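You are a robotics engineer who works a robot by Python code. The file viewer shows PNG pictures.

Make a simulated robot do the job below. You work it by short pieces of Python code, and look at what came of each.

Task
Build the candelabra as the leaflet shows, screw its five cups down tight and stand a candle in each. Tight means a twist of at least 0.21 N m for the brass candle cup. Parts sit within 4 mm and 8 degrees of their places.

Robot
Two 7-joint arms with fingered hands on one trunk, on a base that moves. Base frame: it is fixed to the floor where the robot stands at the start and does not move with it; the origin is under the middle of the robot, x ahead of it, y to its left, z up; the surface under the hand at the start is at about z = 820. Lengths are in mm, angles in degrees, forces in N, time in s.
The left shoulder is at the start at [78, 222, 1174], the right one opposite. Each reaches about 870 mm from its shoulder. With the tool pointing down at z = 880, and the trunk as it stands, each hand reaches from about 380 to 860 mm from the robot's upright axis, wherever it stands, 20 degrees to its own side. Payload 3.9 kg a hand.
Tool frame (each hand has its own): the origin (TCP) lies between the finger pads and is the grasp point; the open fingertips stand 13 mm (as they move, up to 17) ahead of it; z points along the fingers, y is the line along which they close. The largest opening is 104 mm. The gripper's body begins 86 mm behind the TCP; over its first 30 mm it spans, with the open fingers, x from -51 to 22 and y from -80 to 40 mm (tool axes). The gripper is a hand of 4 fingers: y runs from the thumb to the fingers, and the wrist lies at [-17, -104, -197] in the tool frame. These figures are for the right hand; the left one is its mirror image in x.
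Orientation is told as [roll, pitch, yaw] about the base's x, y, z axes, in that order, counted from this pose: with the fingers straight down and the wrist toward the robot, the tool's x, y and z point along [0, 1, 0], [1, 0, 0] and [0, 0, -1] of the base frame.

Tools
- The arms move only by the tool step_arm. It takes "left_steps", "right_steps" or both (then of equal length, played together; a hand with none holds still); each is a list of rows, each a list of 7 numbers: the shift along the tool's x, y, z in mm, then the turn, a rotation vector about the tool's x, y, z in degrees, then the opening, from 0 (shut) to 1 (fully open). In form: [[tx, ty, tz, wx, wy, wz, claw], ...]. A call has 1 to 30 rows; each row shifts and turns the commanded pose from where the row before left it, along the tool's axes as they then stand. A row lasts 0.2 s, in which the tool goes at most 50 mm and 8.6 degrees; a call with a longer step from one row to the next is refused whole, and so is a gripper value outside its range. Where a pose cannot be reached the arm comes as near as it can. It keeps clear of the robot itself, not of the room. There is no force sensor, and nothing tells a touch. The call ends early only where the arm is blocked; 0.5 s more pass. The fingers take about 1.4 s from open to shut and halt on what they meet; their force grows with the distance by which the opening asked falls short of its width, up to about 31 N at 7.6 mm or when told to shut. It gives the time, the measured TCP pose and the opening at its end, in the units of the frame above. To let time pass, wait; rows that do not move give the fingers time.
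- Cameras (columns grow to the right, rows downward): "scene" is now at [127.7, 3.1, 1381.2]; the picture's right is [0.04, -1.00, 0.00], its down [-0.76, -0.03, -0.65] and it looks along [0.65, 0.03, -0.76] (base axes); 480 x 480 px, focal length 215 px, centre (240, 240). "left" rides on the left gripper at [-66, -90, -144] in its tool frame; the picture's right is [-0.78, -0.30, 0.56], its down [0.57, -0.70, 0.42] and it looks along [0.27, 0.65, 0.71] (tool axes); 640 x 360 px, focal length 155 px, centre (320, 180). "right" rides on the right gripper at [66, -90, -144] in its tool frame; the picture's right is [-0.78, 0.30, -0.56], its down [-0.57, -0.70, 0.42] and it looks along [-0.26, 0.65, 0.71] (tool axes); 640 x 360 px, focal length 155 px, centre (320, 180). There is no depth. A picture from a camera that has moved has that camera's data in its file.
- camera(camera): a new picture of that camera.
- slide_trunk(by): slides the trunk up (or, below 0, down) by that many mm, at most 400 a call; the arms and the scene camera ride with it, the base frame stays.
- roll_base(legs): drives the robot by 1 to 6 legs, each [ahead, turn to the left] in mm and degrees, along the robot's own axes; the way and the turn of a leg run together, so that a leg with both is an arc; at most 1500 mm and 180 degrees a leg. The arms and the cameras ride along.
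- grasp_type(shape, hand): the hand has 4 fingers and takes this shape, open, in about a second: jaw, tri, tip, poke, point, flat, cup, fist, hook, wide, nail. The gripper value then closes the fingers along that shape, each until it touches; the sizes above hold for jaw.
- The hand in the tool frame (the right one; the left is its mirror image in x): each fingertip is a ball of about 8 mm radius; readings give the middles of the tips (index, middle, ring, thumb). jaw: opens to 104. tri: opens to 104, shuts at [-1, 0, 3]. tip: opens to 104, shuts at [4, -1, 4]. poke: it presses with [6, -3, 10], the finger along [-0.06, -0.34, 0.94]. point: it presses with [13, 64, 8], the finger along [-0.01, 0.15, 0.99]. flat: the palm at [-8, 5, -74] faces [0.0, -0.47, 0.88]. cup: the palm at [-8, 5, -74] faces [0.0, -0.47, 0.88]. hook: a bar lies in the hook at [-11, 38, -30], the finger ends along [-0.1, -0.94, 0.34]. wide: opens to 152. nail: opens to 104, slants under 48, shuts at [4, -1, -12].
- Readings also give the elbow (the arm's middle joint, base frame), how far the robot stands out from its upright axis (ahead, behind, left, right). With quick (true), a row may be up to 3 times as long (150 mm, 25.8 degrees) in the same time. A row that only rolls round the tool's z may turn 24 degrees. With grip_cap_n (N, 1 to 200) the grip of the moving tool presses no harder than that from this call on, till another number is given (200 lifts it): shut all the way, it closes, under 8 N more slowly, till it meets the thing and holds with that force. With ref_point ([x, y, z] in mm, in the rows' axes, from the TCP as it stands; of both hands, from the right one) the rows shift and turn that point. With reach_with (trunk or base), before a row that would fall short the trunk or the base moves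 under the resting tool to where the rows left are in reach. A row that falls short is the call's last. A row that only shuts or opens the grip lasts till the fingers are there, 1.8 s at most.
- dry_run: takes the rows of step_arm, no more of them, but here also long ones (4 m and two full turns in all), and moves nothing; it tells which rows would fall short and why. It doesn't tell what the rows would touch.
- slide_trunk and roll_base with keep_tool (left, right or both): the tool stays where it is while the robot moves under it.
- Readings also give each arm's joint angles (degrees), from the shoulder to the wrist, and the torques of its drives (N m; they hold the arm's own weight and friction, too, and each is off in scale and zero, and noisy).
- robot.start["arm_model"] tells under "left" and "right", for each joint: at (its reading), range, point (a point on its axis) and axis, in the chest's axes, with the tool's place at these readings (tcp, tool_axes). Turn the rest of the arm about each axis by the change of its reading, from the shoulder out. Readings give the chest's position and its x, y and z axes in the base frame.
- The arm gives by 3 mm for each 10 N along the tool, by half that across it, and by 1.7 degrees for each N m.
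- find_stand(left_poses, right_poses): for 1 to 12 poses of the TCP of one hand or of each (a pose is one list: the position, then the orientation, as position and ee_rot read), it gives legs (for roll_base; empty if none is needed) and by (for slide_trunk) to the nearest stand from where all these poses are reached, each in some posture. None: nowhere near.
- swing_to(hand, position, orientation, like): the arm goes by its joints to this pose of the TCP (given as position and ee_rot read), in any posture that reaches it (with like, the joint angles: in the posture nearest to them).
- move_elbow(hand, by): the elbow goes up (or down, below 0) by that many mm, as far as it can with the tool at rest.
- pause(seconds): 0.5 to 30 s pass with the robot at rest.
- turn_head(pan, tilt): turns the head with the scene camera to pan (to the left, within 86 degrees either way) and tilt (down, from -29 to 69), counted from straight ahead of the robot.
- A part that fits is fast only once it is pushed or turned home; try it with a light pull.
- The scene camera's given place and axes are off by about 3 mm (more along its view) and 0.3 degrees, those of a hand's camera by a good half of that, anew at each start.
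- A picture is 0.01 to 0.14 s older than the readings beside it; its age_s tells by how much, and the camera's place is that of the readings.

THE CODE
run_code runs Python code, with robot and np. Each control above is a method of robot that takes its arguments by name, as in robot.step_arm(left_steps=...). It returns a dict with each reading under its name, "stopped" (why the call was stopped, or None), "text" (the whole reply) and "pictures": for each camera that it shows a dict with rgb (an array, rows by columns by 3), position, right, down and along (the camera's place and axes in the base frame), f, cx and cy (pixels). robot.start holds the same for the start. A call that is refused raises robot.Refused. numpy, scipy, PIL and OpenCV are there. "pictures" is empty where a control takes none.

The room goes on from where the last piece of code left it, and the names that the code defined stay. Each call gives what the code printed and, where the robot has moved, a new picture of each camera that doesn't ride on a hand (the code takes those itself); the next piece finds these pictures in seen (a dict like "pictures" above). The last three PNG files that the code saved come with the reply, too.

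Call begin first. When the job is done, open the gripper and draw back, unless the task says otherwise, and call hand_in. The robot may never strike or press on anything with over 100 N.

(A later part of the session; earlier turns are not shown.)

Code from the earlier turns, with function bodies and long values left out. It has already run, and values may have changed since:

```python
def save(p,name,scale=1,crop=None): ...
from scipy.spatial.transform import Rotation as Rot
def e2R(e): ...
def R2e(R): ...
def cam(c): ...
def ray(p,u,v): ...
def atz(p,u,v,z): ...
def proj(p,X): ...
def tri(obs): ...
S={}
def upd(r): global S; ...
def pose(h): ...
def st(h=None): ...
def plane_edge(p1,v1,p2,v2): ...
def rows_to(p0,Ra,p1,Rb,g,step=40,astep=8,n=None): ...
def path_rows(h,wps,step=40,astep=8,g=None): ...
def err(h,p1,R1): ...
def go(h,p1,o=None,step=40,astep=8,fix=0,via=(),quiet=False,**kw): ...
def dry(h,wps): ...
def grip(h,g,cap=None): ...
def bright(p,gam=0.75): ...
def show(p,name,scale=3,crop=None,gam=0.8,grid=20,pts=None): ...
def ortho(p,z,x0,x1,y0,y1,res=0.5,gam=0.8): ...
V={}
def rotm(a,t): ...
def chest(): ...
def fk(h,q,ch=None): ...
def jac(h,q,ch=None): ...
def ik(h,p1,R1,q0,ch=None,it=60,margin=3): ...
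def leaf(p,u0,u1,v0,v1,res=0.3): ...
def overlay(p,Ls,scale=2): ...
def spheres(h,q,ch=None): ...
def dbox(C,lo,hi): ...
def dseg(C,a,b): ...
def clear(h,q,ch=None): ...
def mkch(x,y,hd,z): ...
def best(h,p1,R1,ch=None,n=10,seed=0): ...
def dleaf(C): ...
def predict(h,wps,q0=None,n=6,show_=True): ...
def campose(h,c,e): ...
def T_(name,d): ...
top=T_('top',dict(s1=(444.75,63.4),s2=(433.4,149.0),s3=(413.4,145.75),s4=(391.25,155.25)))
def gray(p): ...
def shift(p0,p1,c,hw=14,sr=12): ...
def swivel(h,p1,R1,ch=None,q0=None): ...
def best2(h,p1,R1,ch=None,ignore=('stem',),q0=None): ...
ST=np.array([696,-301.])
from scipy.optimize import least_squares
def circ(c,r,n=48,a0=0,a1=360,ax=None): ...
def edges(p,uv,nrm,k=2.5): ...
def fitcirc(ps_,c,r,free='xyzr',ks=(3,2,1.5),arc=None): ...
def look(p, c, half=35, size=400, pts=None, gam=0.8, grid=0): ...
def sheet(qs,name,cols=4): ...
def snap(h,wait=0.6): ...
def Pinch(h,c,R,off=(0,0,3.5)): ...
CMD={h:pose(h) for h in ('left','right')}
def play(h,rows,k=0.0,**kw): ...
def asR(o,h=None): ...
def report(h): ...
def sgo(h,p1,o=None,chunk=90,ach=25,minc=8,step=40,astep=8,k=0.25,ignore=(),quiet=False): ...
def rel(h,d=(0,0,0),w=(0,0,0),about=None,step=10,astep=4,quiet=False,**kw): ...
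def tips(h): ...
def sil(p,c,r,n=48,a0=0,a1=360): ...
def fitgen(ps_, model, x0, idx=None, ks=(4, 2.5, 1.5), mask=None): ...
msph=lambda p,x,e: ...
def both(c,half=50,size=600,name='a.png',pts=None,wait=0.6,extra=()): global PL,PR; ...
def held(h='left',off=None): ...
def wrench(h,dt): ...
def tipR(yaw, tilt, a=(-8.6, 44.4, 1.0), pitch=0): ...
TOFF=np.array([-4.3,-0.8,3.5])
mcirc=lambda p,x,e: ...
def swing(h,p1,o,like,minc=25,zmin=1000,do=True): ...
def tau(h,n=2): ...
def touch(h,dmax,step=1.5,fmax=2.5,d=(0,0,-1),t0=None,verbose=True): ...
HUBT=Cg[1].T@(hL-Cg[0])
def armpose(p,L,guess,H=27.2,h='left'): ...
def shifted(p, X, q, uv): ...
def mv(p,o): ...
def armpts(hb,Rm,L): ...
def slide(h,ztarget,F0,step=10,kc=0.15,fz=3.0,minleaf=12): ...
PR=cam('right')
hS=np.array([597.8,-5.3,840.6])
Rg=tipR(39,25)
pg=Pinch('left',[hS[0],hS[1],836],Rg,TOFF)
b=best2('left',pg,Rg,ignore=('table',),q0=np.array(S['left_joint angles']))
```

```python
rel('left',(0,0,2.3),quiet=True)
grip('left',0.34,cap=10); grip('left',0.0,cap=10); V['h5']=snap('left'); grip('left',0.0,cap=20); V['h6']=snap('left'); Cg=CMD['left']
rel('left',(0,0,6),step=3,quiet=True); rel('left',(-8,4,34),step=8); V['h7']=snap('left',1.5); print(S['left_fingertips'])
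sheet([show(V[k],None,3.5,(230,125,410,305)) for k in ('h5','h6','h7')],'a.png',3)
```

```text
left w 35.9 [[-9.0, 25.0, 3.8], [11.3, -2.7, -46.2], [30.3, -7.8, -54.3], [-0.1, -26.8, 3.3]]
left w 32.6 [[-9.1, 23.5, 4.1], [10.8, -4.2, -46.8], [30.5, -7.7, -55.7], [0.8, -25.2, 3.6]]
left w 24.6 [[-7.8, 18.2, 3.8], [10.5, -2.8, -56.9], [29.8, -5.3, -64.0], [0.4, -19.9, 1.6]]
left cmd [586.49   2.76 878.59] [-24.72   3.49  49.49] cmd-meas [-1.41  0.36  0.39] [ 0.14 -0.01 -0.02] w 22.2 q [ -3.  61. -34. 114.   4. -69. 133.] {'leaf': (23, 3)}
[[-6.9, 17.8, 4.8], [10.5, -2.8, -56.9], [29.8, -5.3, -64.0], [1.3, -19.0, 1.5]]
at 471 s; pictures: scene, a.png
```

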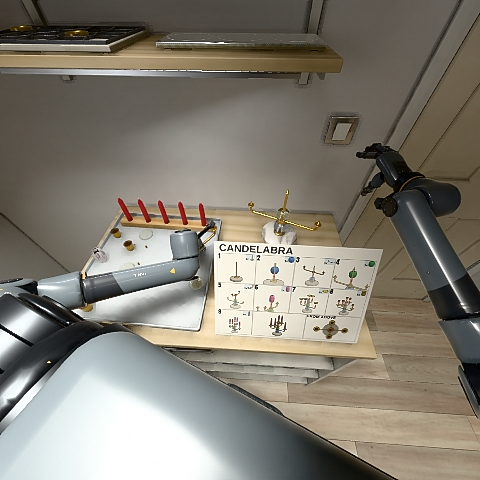

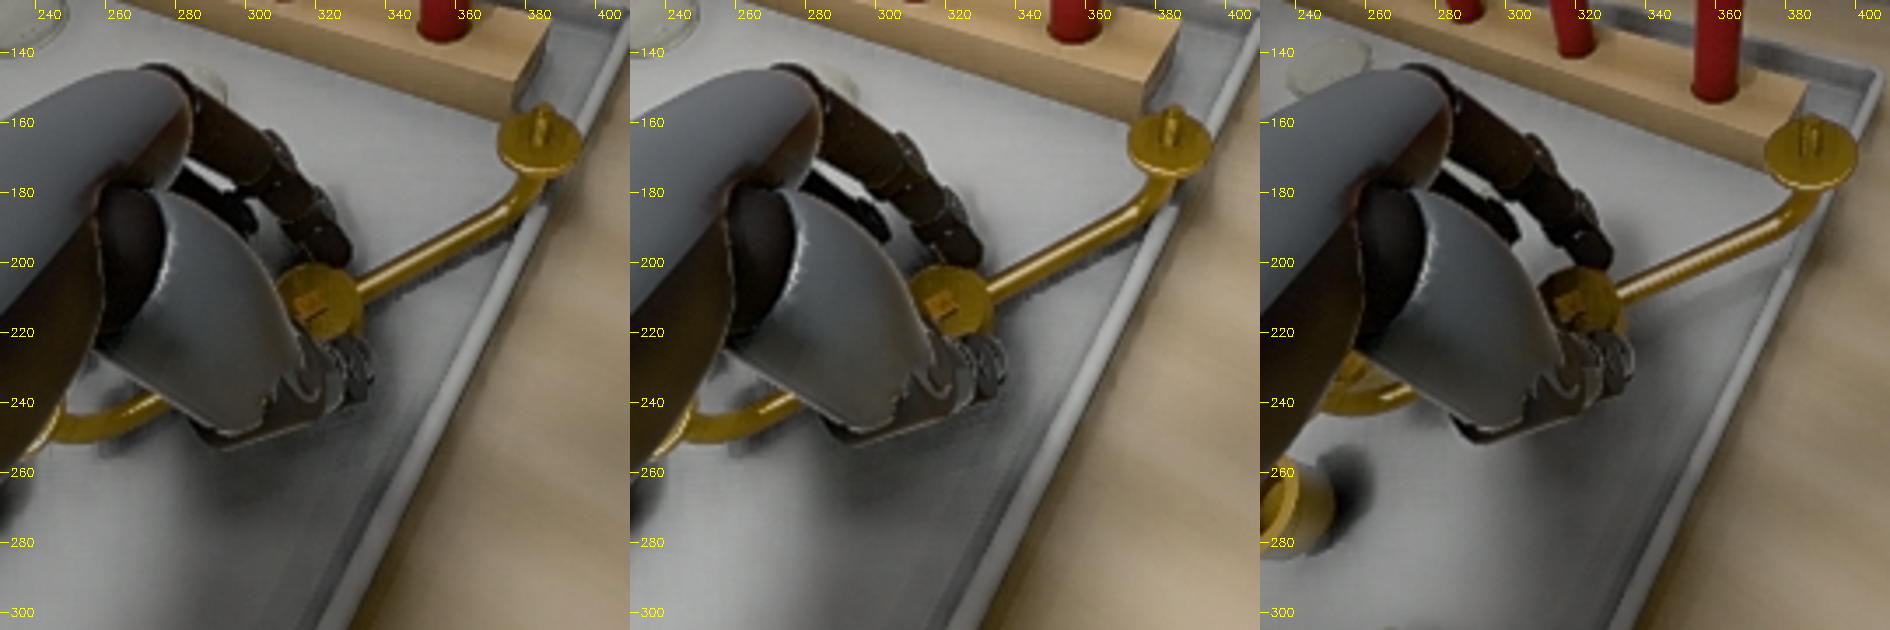

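```python
p=snap('left',1); print(S['left_fingertips'],shift(V['h7'],p,(387,168),14,10))
hb=atz(V['h6'],319,213,840.6); D=atz(V['h6'],384,165.5,867); print(hb,D,np.linalg.norm((D-hb)[:2]),np.degrees(np.arctan2(*(D-hb)[1::-1])))
HT2=Cg[1].T@(hb-Cg[0]); print(HT2)
rel('left',(0,5,28),step=8)
sgo('left',[500,100,908],tipR(27,25),step=12,astep=2,quiet=True)
sgo('left',[400,178,900],tipR(15,25),step=12,astep=2); V['h8']=snap('left'); print(S['left_fingertips'])
show(V['h8'],'a.png',3,(180,60,600,360))
```

```text
[[-6.9, 17.8, 4.8], [10.5, -2.8, -56.9], [29.8, -5.3, -64.0], [1.3, -19.0, 1.5]] [-0.03 -0.02]
[591.58   0.82 840.6 ] [663.83 -44.3  867.  ] 85.17920075822369 -31.986960742720875
[ 2.4  -0.45 -3.29]
left cmd [586.49   7.76 906.59] [-24.72   3.49  49.49] cmd-meas [ 0.19  0.66 -0.51] [ 0.07 -0.09  0.19] w 22.3 q [ -4.  65. -32. 118.   8. -71. 132.] {'leaf': (29, 3)}
left cmd [399.85 177.9  900.1 ] [-24.78   3.41  25.56] cmd-meas [ 0.45  0.3  -0.3 ] [-0.16  0.16 -0.24] w 22.3 q [-67.  42.  14. 131.  22. -27.  72.] {}
[[-6.9, 17.8, 4.8], [10.5, -2.8, -56.9], [29.8, -5.3, -64.0], [0.3, -19.5, 2.1]]
at 481 s; pictures: scene, a.png
```

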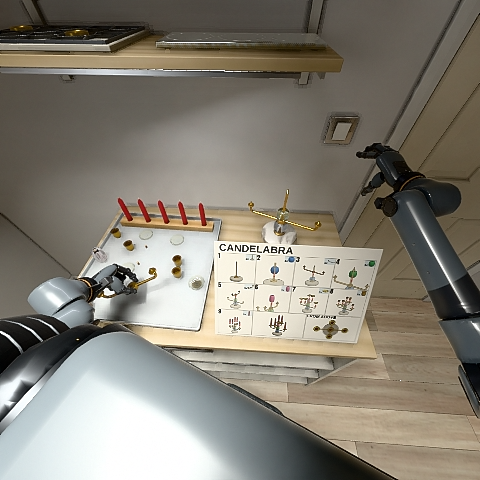

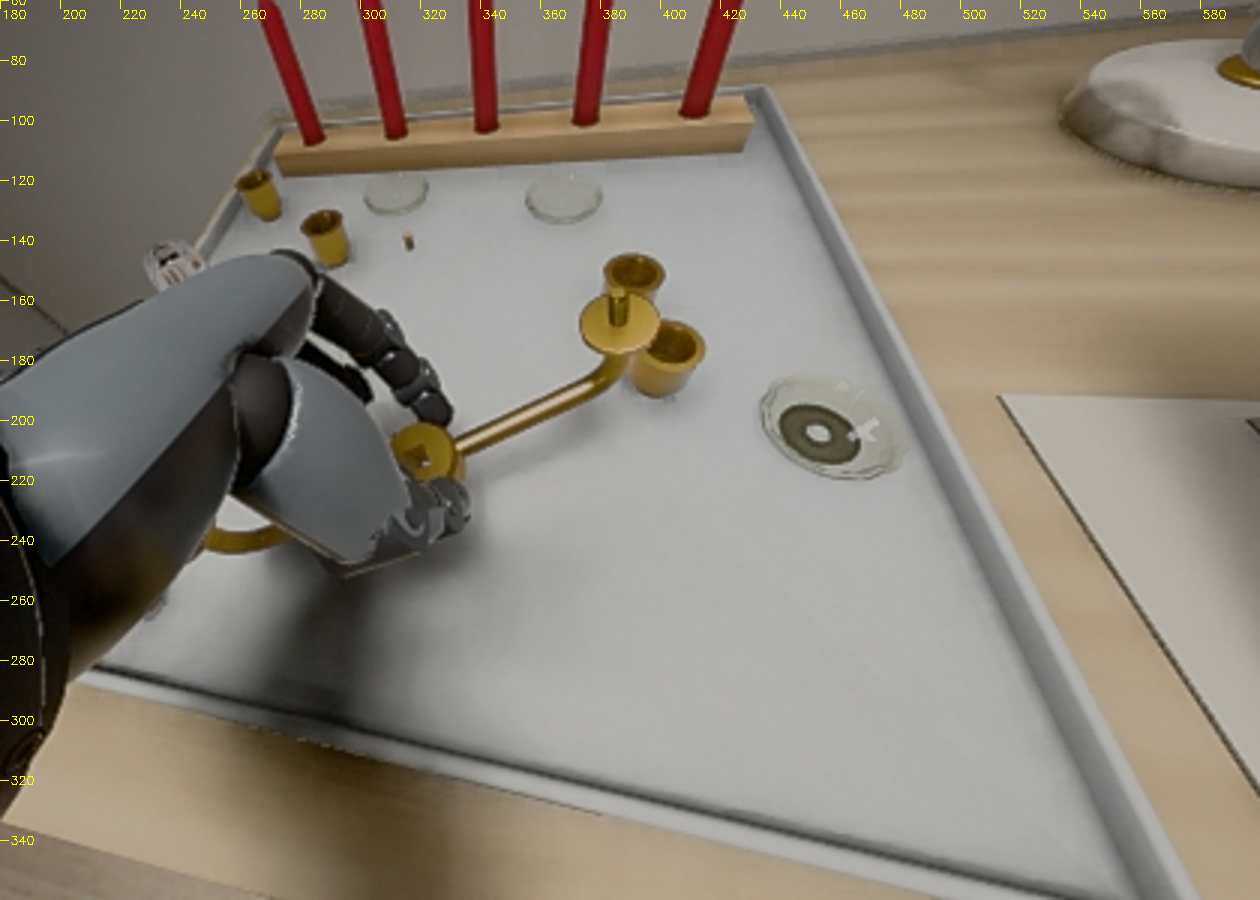

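```python
rel('left',(0,0,-50),step=10)
hit,t0=touch('left',14,1.5,3.0); rel('left',(0,0,1.5),quiet=True)
grip('left',0.25,cap=6); grip('left',0.5); V['h9']=snap('left')
rel('left',(0,0,55),step=15); Rg=tipR(15,18); sgo('left',CMD['left'][0]+[10,25,0],Rg); V['h10']=snap('left')
P,R=pose('left')
sheet([show(V[k],None,4,(240,120,480,320)) for k in ('h9','h10')],'a.png',2)
```

```text
left cmd [399.85 177.9  850.1 ] [-24.78   3.41  25.56] cmd-meas [0.35 1.   1.4 ] [-0.12  0.07 -0.34] w 22.3 q [-60.  38.   8. 123.  18. -25.  69.] {}
  z 848.6 847.8 F [-0.56  0.04  0.86]
  z 847.1 845.8 F [-0.59 -0.38  0.83]
  z 845.6 845.4 F [-0.84 -0.09  1.25]
  z 844.1 843.7 F [-0.16  0.01  0.6 ]
  z 842.6 842.2 F [-0.73  0.36  1.35]
  z 841.1 841.0 F [-0.45  0.14  1.02]
  z 839.6 838.2 F [-1.48 -0.13  2.61]
  z 838.1 839.1 F [-0.93  0.08  5.36]
left w 25.1 [[-8.6, 19.6, 3.8], [10.5, -2.8, -56.9], [29.8, -5.3, -64.0], [0.0, -21.0, 3.2]]
left w 52.1 [[-9.6, 33.7, 4.0], [11.1, -4.6, -46.1], [30.5, -7.1, -54.2], [-0.6, -34.9, 2.9]]
left cmd [399.85 177.9  894.6 ] [-24.78   3.41  25.56] cmd-meas [0.25 1.1  0.3 ] [ 0.24  0.02 -0.36] w 51.8 q [-66.  42.  14. 130.  22. -27.  71.] {}
left cmd [409.89 202.55 894.25] [-17.99   2.19  25.84] cmd-meas [-0.11  1.05  1.05] [ 0.2   0.08 -0.07] w 51.8 q [-64.  44.  15. 129.  20. -32.  70.] {}
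at 500 s; pictures: scene, a.png
```

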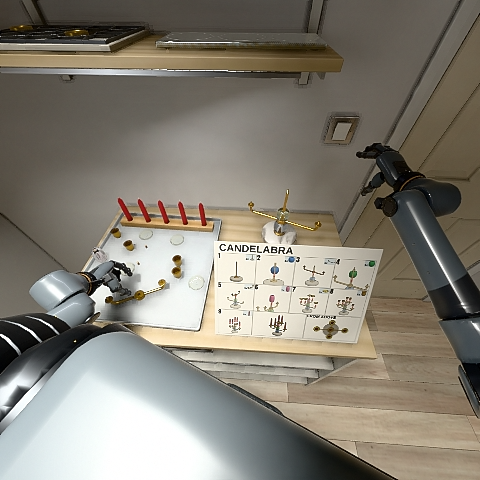

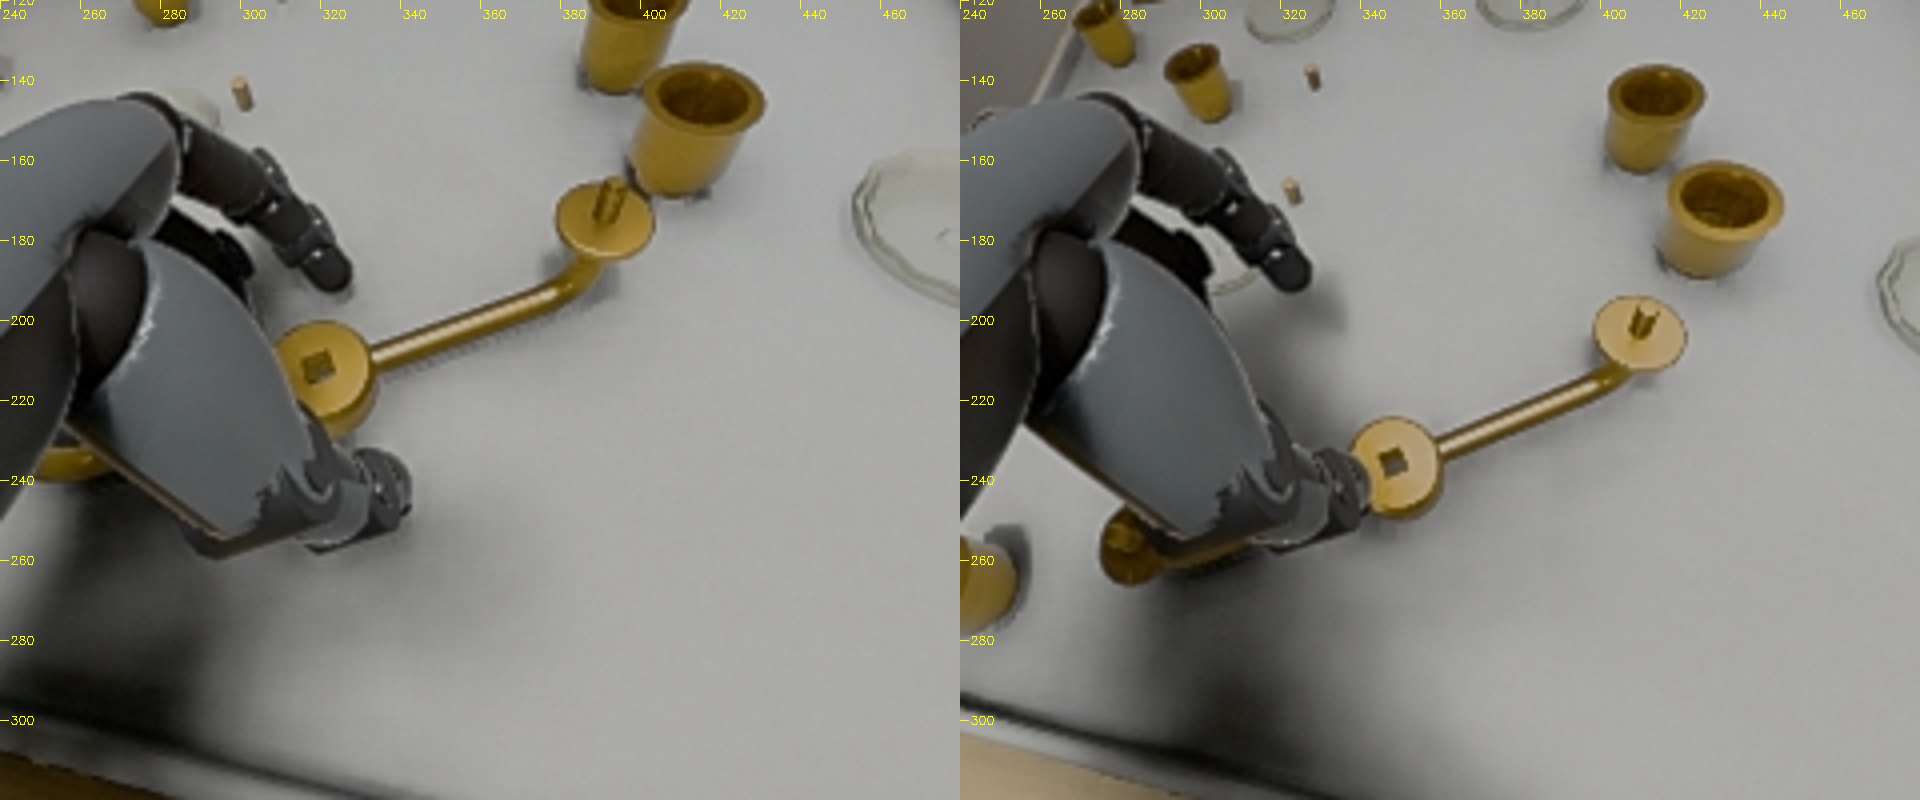

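```python
h1=atz(V['h9'],319.3,211.7,840.6);h2=atz(V['h10'],348.3,235.5,840.6);d1=atz(V['h9'],391.3,174.8,867);d2=atz(V['h10'],410,203,867);print(h1,h2,d1,d2)
hS=(h1+h2)/2; v=(d1+d2)/2-hS; ry=np.degrees(np.arctan2(v[1],v[0])); print(ry,np.linalg.norm(v[:2]))
Rg=tipR(ry+75,18); pg=Pinch('left',[hS[0],hS[1],836],Rg,TOFF)
sgo('left',pg+[0,0,50],Rg,step=15,quiet=True); sgo('left',pg+[0,0,14],Rg,step=10,k=0.4); rel('left',(0,0,-7),step=4,quiet=True)
hit,t0=touch('left',9,1.5,1.8); print(tips('left'))
V['h11']=snap('left'); show(V['h11'],'b.png',5,(240,140,420,300),pts=np.vstack([circ(hS,14.5),tips('left')]))
```

```text
[399.5  179.26 840.6 ] [398.66 179.74 840.6 ] [433.37 103.74 867.  ] [432.86 104.69 867.  ]
-65.67260467998207 82.62255872068768
left cmd [397.91 184.03 851.83] [-18.03   2.15  20.25] cmd-meas [0.31 0.93 0.23] [ 0.14  0.11 -0.16] w 51.8 q [-60.  42.   8. 124.  17. -27.  66.] {}
  z 843.3 843.0 F [-0.41 -0.08  0.46]
  z 841.8 842.3 F [-0.26 -0.28  0.14]
  z 840.3 839.8 F [-0.12 -0.14 -0.11]
  z 838.8 837.2 F [-0.84  0.07  0.95]
  z 837.3 836.6 F [-0.77  0.09  3.27]
[[433.45 186.82 834.47]
 [386.81 206.76 877.28]
 [377.23 225.55 879.19]
 [366.03 171.25 835.3 ]]
at 512 s; pictures: scene, b.png
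```

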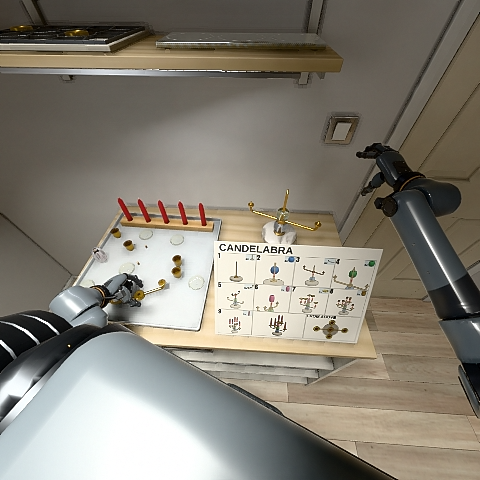

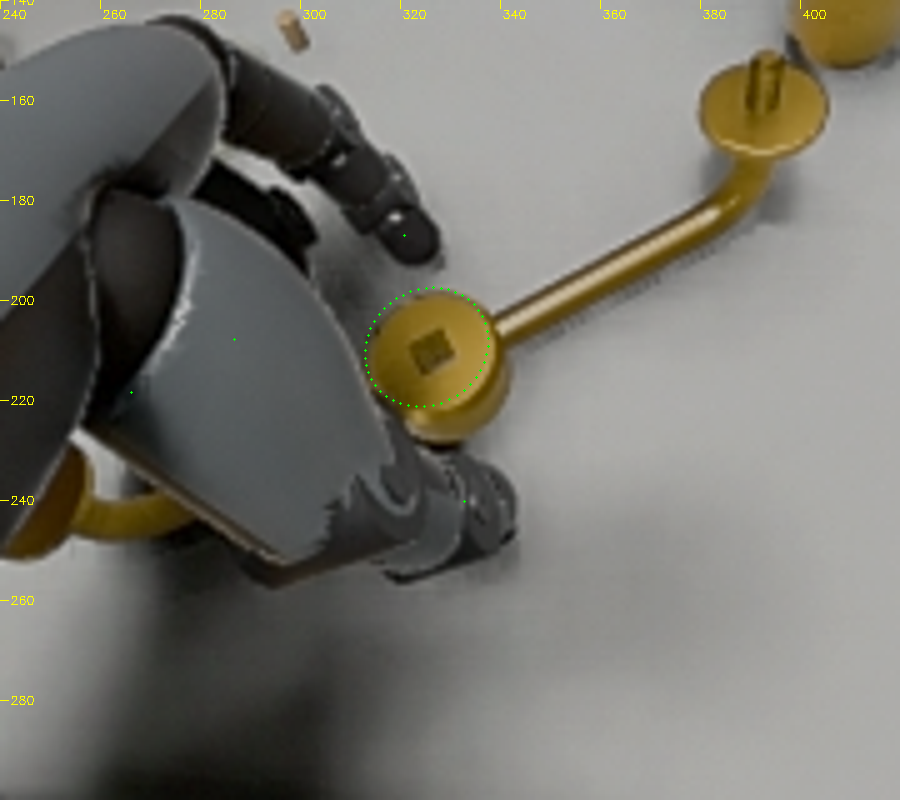

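```python
rel('left',(-0.4,-0.4,2.3),quiet=True)
grip('left',0.34,cap=10); grip('left',0.0,cap=10); V['h12']=snap('left',1); grip('left',0.0,cap=20); V['h13']=snap('left',1); Cg=CMD['left']; Pg=pose('left')
rel('left',(0,0,6),step=3,quiet=True); rel('left',(0,0,34),step=8); V['h14']=snap('left',1.5); print(S['left_fingertips'])
sheet([show(V[k],None,3.5,(230,125,410,305)) for k in ('h12','h13','h14')],'a.png',3)
```

```text
left w 36.8 [[-8.3, 24.8, 4.0], [11.2, -3.7, -44.9], [29.9, -7.7, -52.9], [-0.1, -26.8, 2.4]]
left w 26.8 [[-7.5, 16.7, 3.2], [10.9, -4.2, -47.4], [30.5, -7.4, -56.2], [1.1, -20.5, 2.1]]
left w 23.4 [[-8.3, 16.7, 3.7], [11.0, -2.5, -56.9], [29.4, -4.6, -64.2], [0.7, -19.2, 1.6]]
left cmd [397.51 183.63 879.63] [-18.03   2.15  20.25] cmd-meas [ 0.31 -1.27  0.33] [-0.49  0.09 -0.14] w 22.4 q [-64.  45.  12. 128.  18. -29.  68.] {}
[[-8.3, 16.7, 3.7], [11.0, -2.5, -56.9], [29.4, -4.6, -64.2], [0.4, -18.1, 2.2]]
at 522 s; pictures: scene, a.png
```

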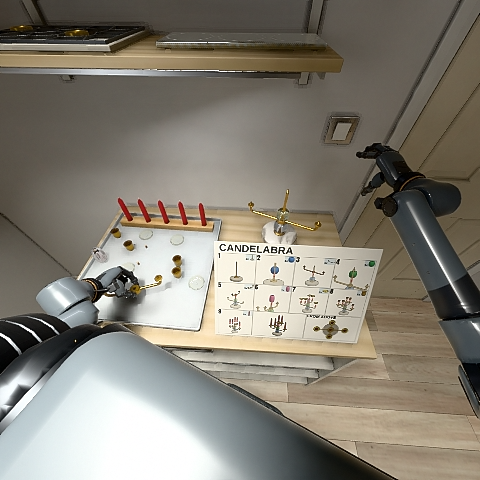

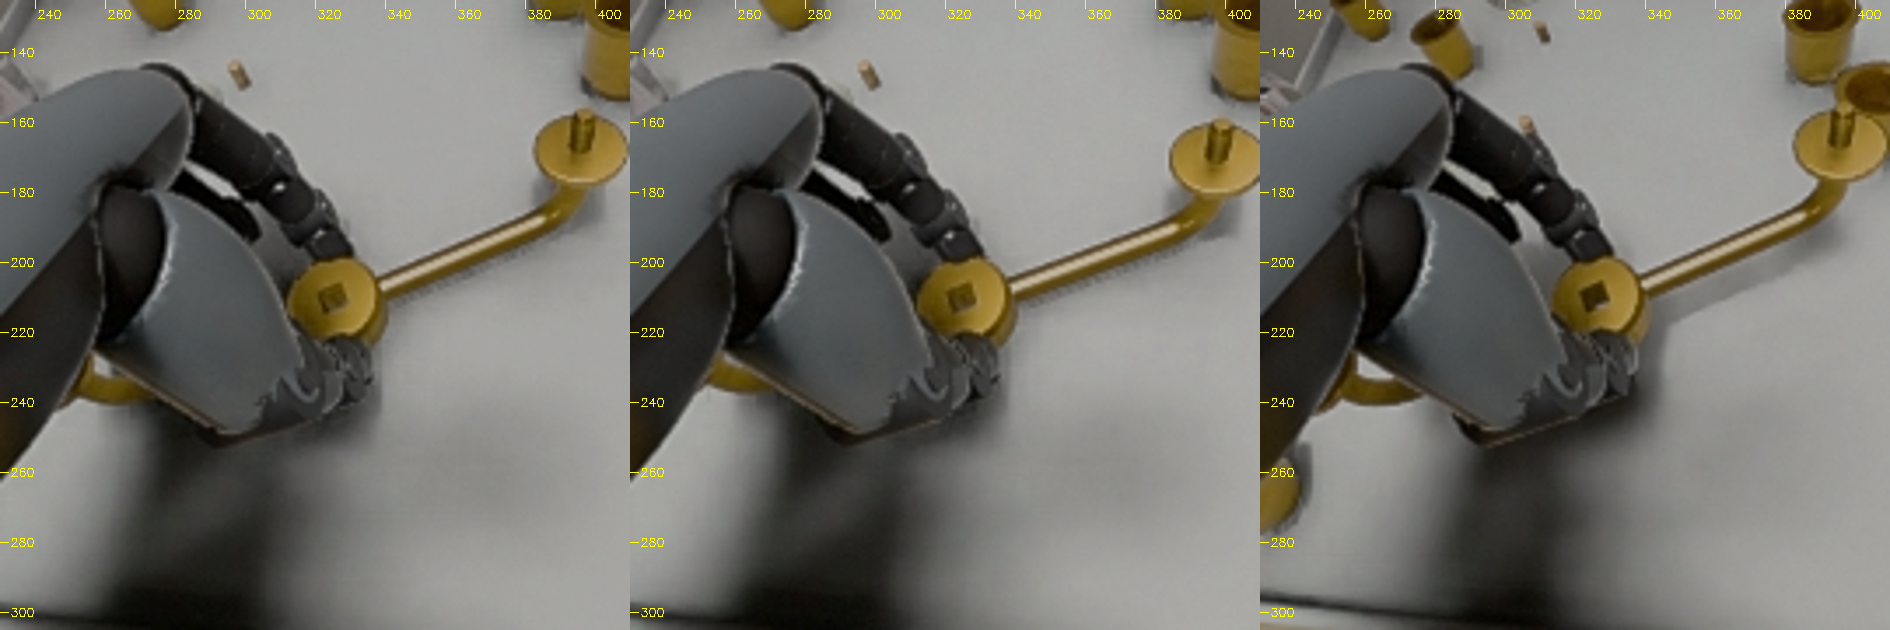

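```python
P,R=pose('left'); hb=atz(V['h14'],325.5,209.7,P[2]+840.6-Pg[0][2]); D=atz(V['h14'],395.7,166.5,P[2]+867-Pg[0][2]); v=D-hb; ry2=np.degrees(np.arctan2(v[1],v[0])); HUBT=R.T@(hb-P); print(ry2,np.linalg.norm(v[:2]),HUBT)
Rp=Rot.from_euler('z',-18-ry2,degrees=True).as_matrix()@Rg; print(R2e(Rp))
_clear=clear
def clear(h,q,ch=None):
    o=_clear(h,q,ch)
    if ch is None:
        g='right' if h=='left' else 'left';A=np.vstack([spheres(h,q)]);B=spheres(g,S[g+'_joint angles']);B=np.vstack([B,np.c_[tips(g),np.full(4,12),np.full(4,6)]])
        d=np.linalg.norm(A[:,None,:3]-B[None,:,:3],axis=-1)-A[:,None,3]-B[None,:,3];o['other']=(int(d.min()),int(A[d.min(1).argmin(),4]))
    return o
for z in (1090,985):
    b=best2('left',Pinch('left',[*ST,z],Rp,HUBT),Rp); print(b[1:])
W=[([470,170,960],None),([590,60,1090],tipR(15,18)),([670,-120,1110],tipR(30,18)),(Pinch('left',[*ST,1105],Rp,HUBT),Rp),(Pinch('left',[*ST,985],Rp,HUBT),Rp)]
predict('left',W); print(dry('left',W))
```

```text
-71.38198115057806 81.55470631893202 [-6.88 -2.82 -0.45]
[-17.91   2.18  73.53]
(44, np.float64(8.279022791070986), array([  61.77,   -8.98,   -2.33,   48.2 ,  -34.2 , -106.72,  115.45]), {'leaf': (47, 1), 'shelf': (47, 3), 'wall': (168, 5), 'table': (277, 0), 'rack': (308, 4), 'arms': (182, 4), 'other': (44, 2)})
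(49, np.float64(15.021097858109698), array([ 77.26,  23.36, -87.08,  59.7 ,  57.4 , -94.12, 156.98]), {'leaf': (49, 1), 'shelf': (155, 3), 'wall': (168, 5), 'table': (188, 4), 'rack': (261, 4), 'arms': (102, 4), 'other': (49, 2)})
   [470. 170. 960.] True [-59.  54.  23. 133.  33. -42.  68.] {}
   [ 590.   60. 1090.] True [-27.  81.  18. 131.  47. -67.  91.] {}
   [ 670. -120. 1110.] True [ 43.  64. -41. 113.  38. -96. 115.] {'shelf': (31, 3)}
   [ 690.62 -296.57 1102.35] True [  75.   25.  -63.   65.   42. -112.  146.] {'shelf': (29, 3)}
   [ 690.62 -296.57  982.35] True [  68.   19.  -69.   56.   39. -100.  150.] {'leaf': (33, 1), 'shelf': (55, 3), 'stem': (3, 4), 'other': (38, 2)}
every row is in reach
left fingertips at the last pose, as now bent (base frame): [[703.0, -284.0, 983.0], [662.0, -291.0, 1036.0], [643.0, -286.0, 1037.0], [685.0, -317.0, 984.0]]
at 522 s; pictures: scene
```

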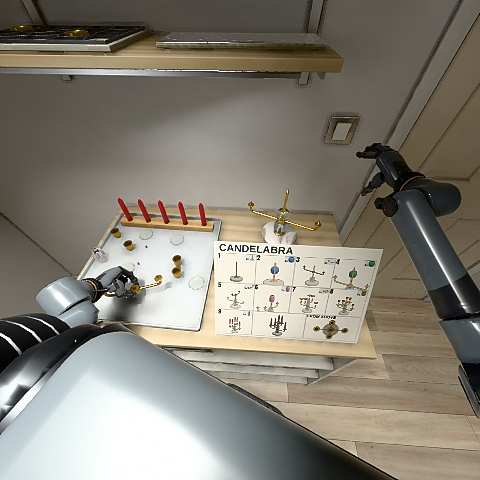

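```python
for w in W[:3]: sgo('left',w[0],w[1],step=25,astep=4,quiet=True)
upd(robot.move_elbow(hand='left',by=60)); report('left')
sgo('left',Pinch('left',[*ST,1104],Rp,HUBT),Rp,step=20,astep=4)
sgo('left',Pinch('left',[*ST,1086],Rp,HUBT),Rp,step=10,k=0.3)
qs=both([*ST,1075],45,700); show(PL,'b.png',4,(220,120,440,300)); show(PR,'c.png',4,(0,60,280,300))
```

```text
left cmd [ 669.73 -120.05 1109.75] [-17.96   2.19  40.79] cmd-meas [-0.87  0.75 -0.45] [0.11 0.08 0.08] w 22.7 q [ 51.  70. -51. 114.  44. -91. 120.] {'shelf': (30, 3)}
left cmd [ 690.42 -296.78 1101.11] [-17.94   2.06  73.52] cmd-meas [0.62 0.62 0.71] [-0.33  0.16  0.02] w 22.1 q [  74.   24.  -62.   64.   40. -112.  146.] {'shelf': (37, 3)}
left cmd [ 691.04 -296.13 1083.37] [-17.97   2.22  73.52] cmd-meas [-0.96 -1.03 -0.03] [0.11 0.1  0.01] w 22.1 q [  73.   24.  -63.   65.   41. -110.  147.] {}
at 536 s; pictures: scene, a.png, b.png, c.png
```

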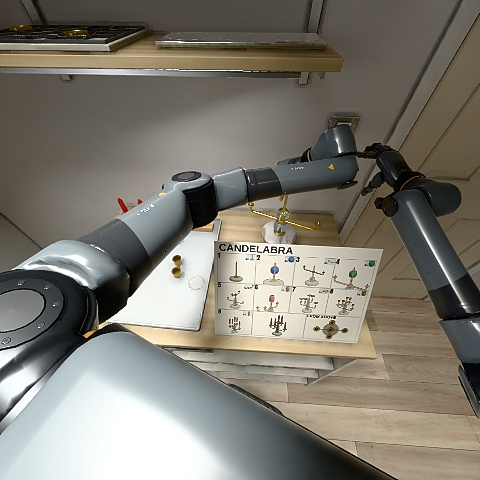

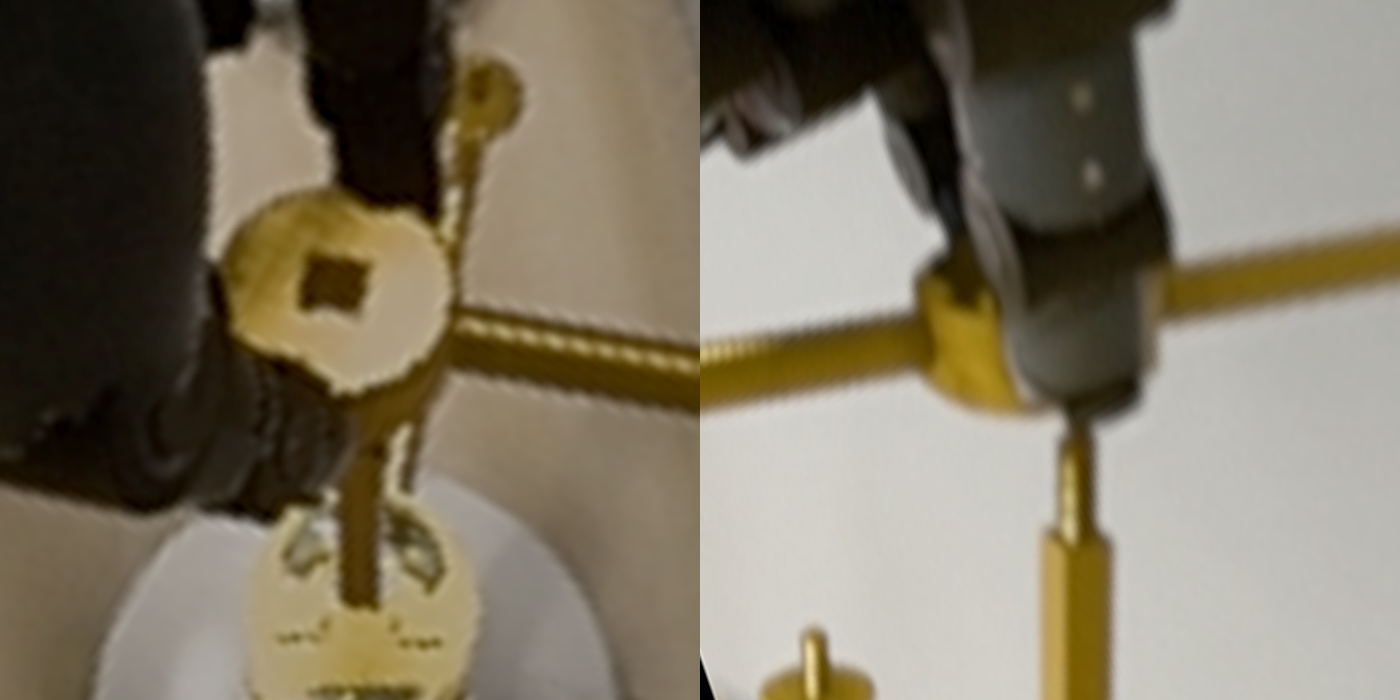

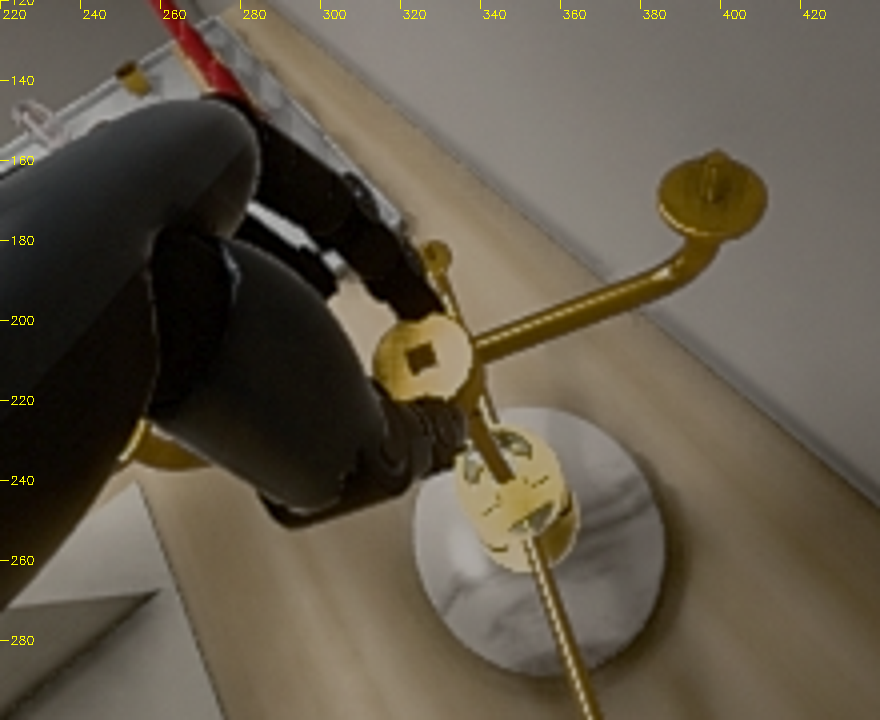

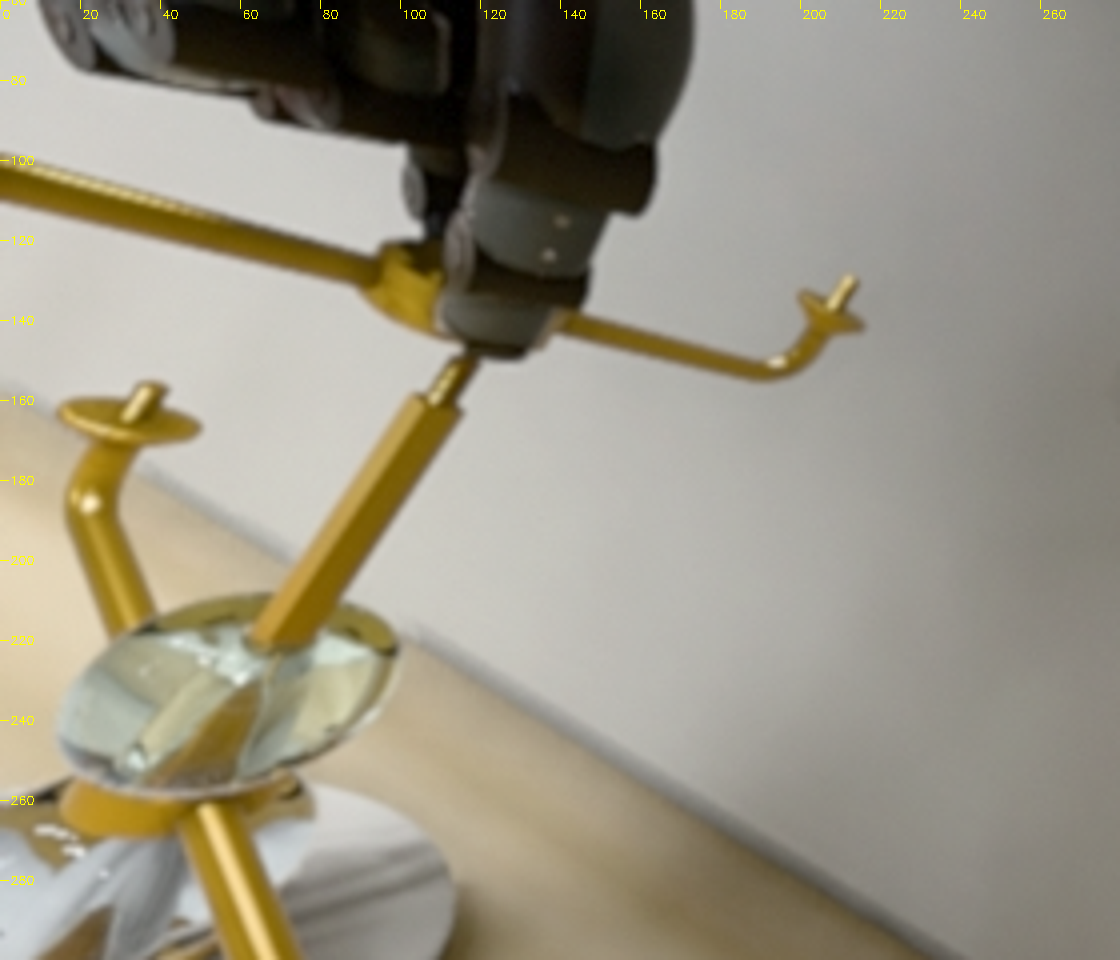

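```python
rel('left',(3.3,-3.0,0),quiet=True); qs=both([*ST,1075],35,600,wait=1.0)
PRc=mv(PR,shifted(PR,top,look(PR,top,35,600),(300,300))[1])
print(proj(PR,top))
show(PL,'b.png',5,(290,140,430,240),grid=10); show(PR,'c.png',6,(0,90,230,200),grid=10)
```

```text
[111.48 148.54]
at 538 s; pictures: scene, a.png, b.png, c.png
```

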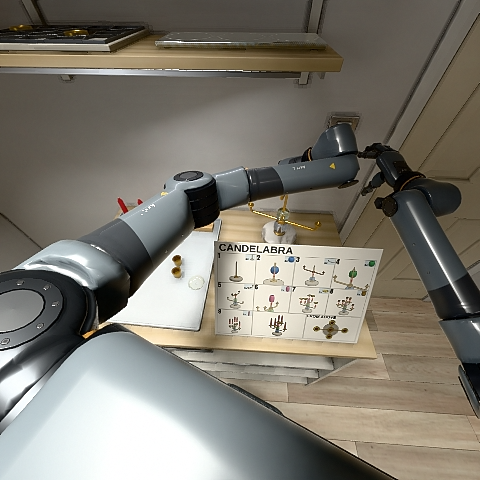

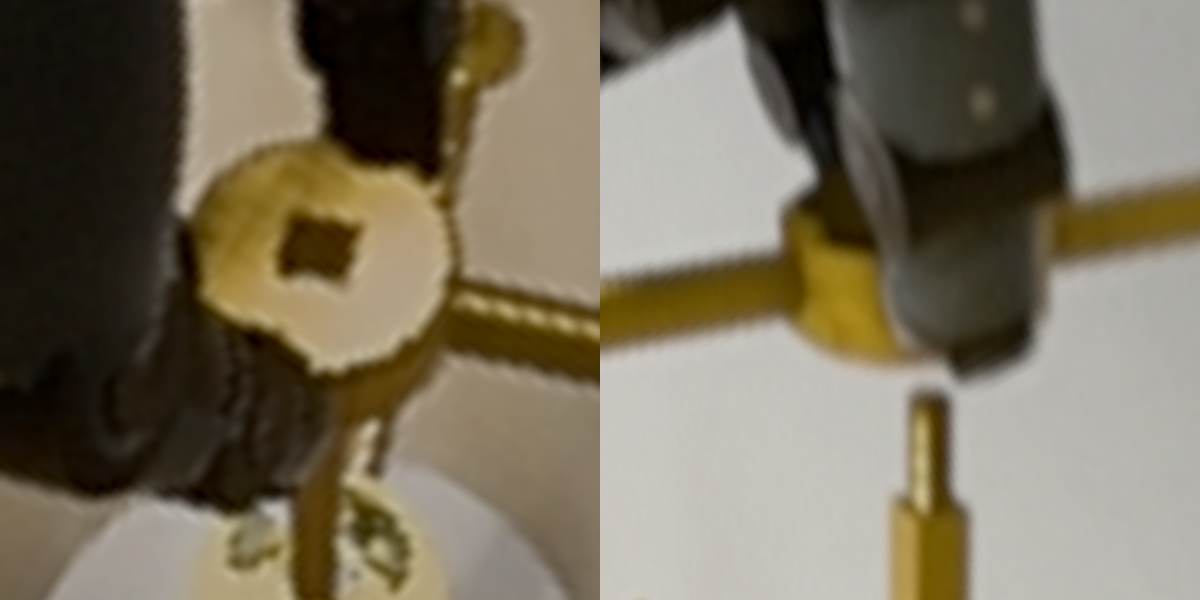

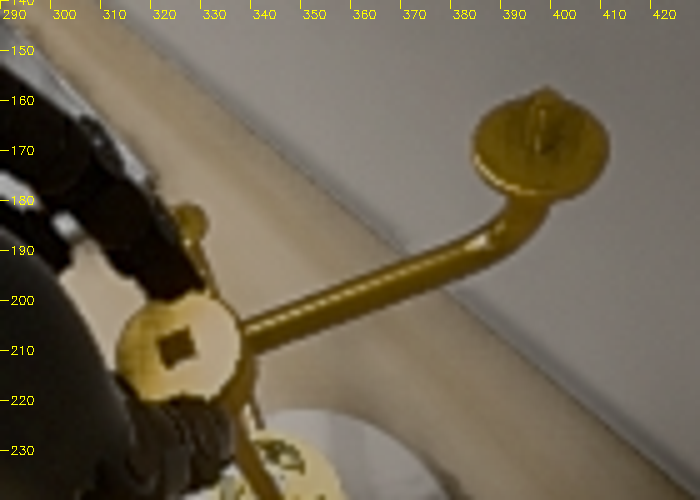

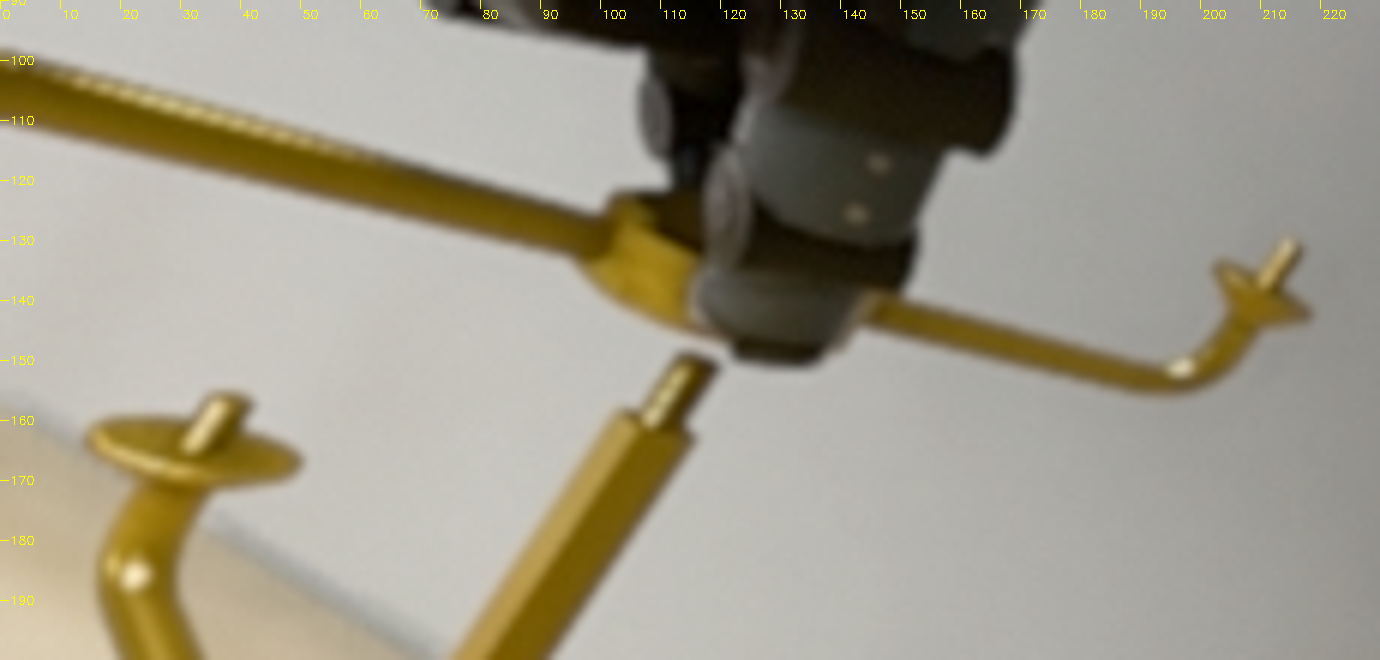

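```python
PRc,_=shifted(PR,top,PR,(115.7,150.3)); 
qL=qs[0]; PLc,o=shifted(PL,[*ST,1010],qL,(316,proj(qL,[*ST,1010])[1])); print(_,o)
def fitarm(L,obs,lines,x0):
    def f(x):
        Rm=Rot.from_euler('ZYX',x[3:],degrees=True).as_matrix();r=[]
        for p,loc,uv in obs: r+=list(proj(p,x[:3]+Rm@np.array(loc,float))-uv)
        for p,uv in lines:
            a,b=proj(p,x[:3]+Rm@[-30,0,-7]),proj(p,x[:3]+Rm@[30,0,-7]);t=(b-a)/np.linalg.norm(b-a);d=np.array(uv)-a;r.append(t[0]*d[1]-t[1]*d[0])
        r.append(x[5]*0.15);return r
    s=least_squares(f,x0);print(s.x,s.fun.round(1));return s.x
x=fitarm(82.7,[(PLc,(0,0,0),(325.3,209.5)),(PLc,(82.7,0,26.7),(398,169.5)),(PLc,(82.7,0,40),(399.3,160)),(PRc,(82.7,0,26.7),(210.3,138.3)),(PRc,(82.7,0,40),(215,131))],[(PRc,uv) for uv in [(0,104.7),(90,128),(150,142.3),(185,151.3)]]+[(PLc,(360,199.7))],[*ST,1086,-18,0,0])
Rm=Rot.from_euler('ZYX',x[3:],degrees=True).as_matrix();P=armpts(x[:3],Rm,82.7)
sheet([look(p,c,30,500,P) for c in (x[:3],x[:3]+Rm@[82.7,0,27]) for p in (PLc,PRc)],'a.png')
for g in ([736,-179,953],[656,-423,953]): print(fitgen([V['c2'],V['c3']],mcirc,[*g,12],idx=[0,1,3],ks=(6,4,2.5,1.5)))
```

```text
[-2.04  2.26  0.34] [-2.43  0.26 -0.02]
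[ 694.75 -299.79 1086.78  -20.75   -1.09    0.61] [-0.9  0.2 -1.  -0.8 -0.8 -0.2  1.6  0.5  1.7  0.8  0.   0.1 -1.  -1.   0.5  0.1]
[ 742.07 -181.46  953.     12.06]
[ 654.38 -422.51  953.      6.93]
at 538 s; pictures: a.png
```

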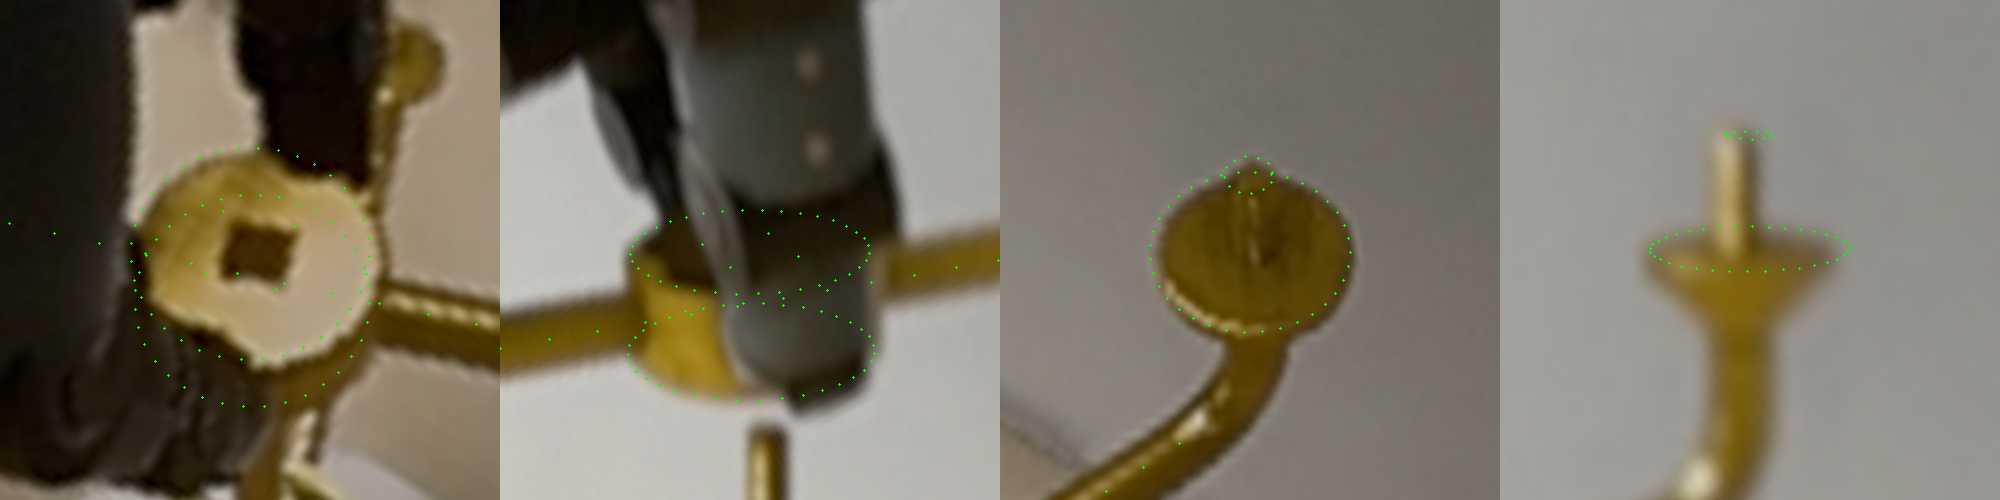

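```python
rel('left',(0.3,-1.6,-6),w=(0,0,1.0),about=[*ST,1086],step=3,quiet=True); qa=both([*ST,1070],35,500)
hit,t0=touch('left',32,2,2.0); print(hit); qb=both([*ST,1058],35,500); sheet(qa+qb,'a.png')
```

```text
z 1075.4 1075.1 F [-0.15 -0.22  0.19]
  z 1073.4 1074.0 F [0.03 0.07 0.06]
  z 1071.4 1070.8 F [0.01 0.04 0.15]
  z 1069.4 1071.2 F [ 0.14  0.08 -0.05]
  z 1067.4 1068.8 F [-0.13 -0.08  0.15]
  z 1065.4 1066.6 F [ 0.05  0.21 -0.16]
  z 1063.4 1063.5 F [0.03 0.09 0.15]
  z 1061.4 1061.2 F [ 0.05 -0.06  0.07]
  z 1059.4 1060.1 F [-0.13 -0.81  0.9 ]
  z 1057.4 1058.1 F [-1.25 -1.22  0.95]
  z 1055.4 1056.2 F [-1.6  -1.93  1.16]
  z 1053.4 1053.4 F [-1.45 -1.41  1.09]
  z 1051.4 1052.5 F [-1.32 -0.39  0.95]
  z 1049.4 1050.4 F [-1.54  0.18 -0.03]
  z 1047.4 1048.3 F [-1.33 -1.29  1.32]
  z 1045.4 1046.4 F [-0.72 -1.53  0.9 ]
False
at 565 s; pictures: scene, a.png
```

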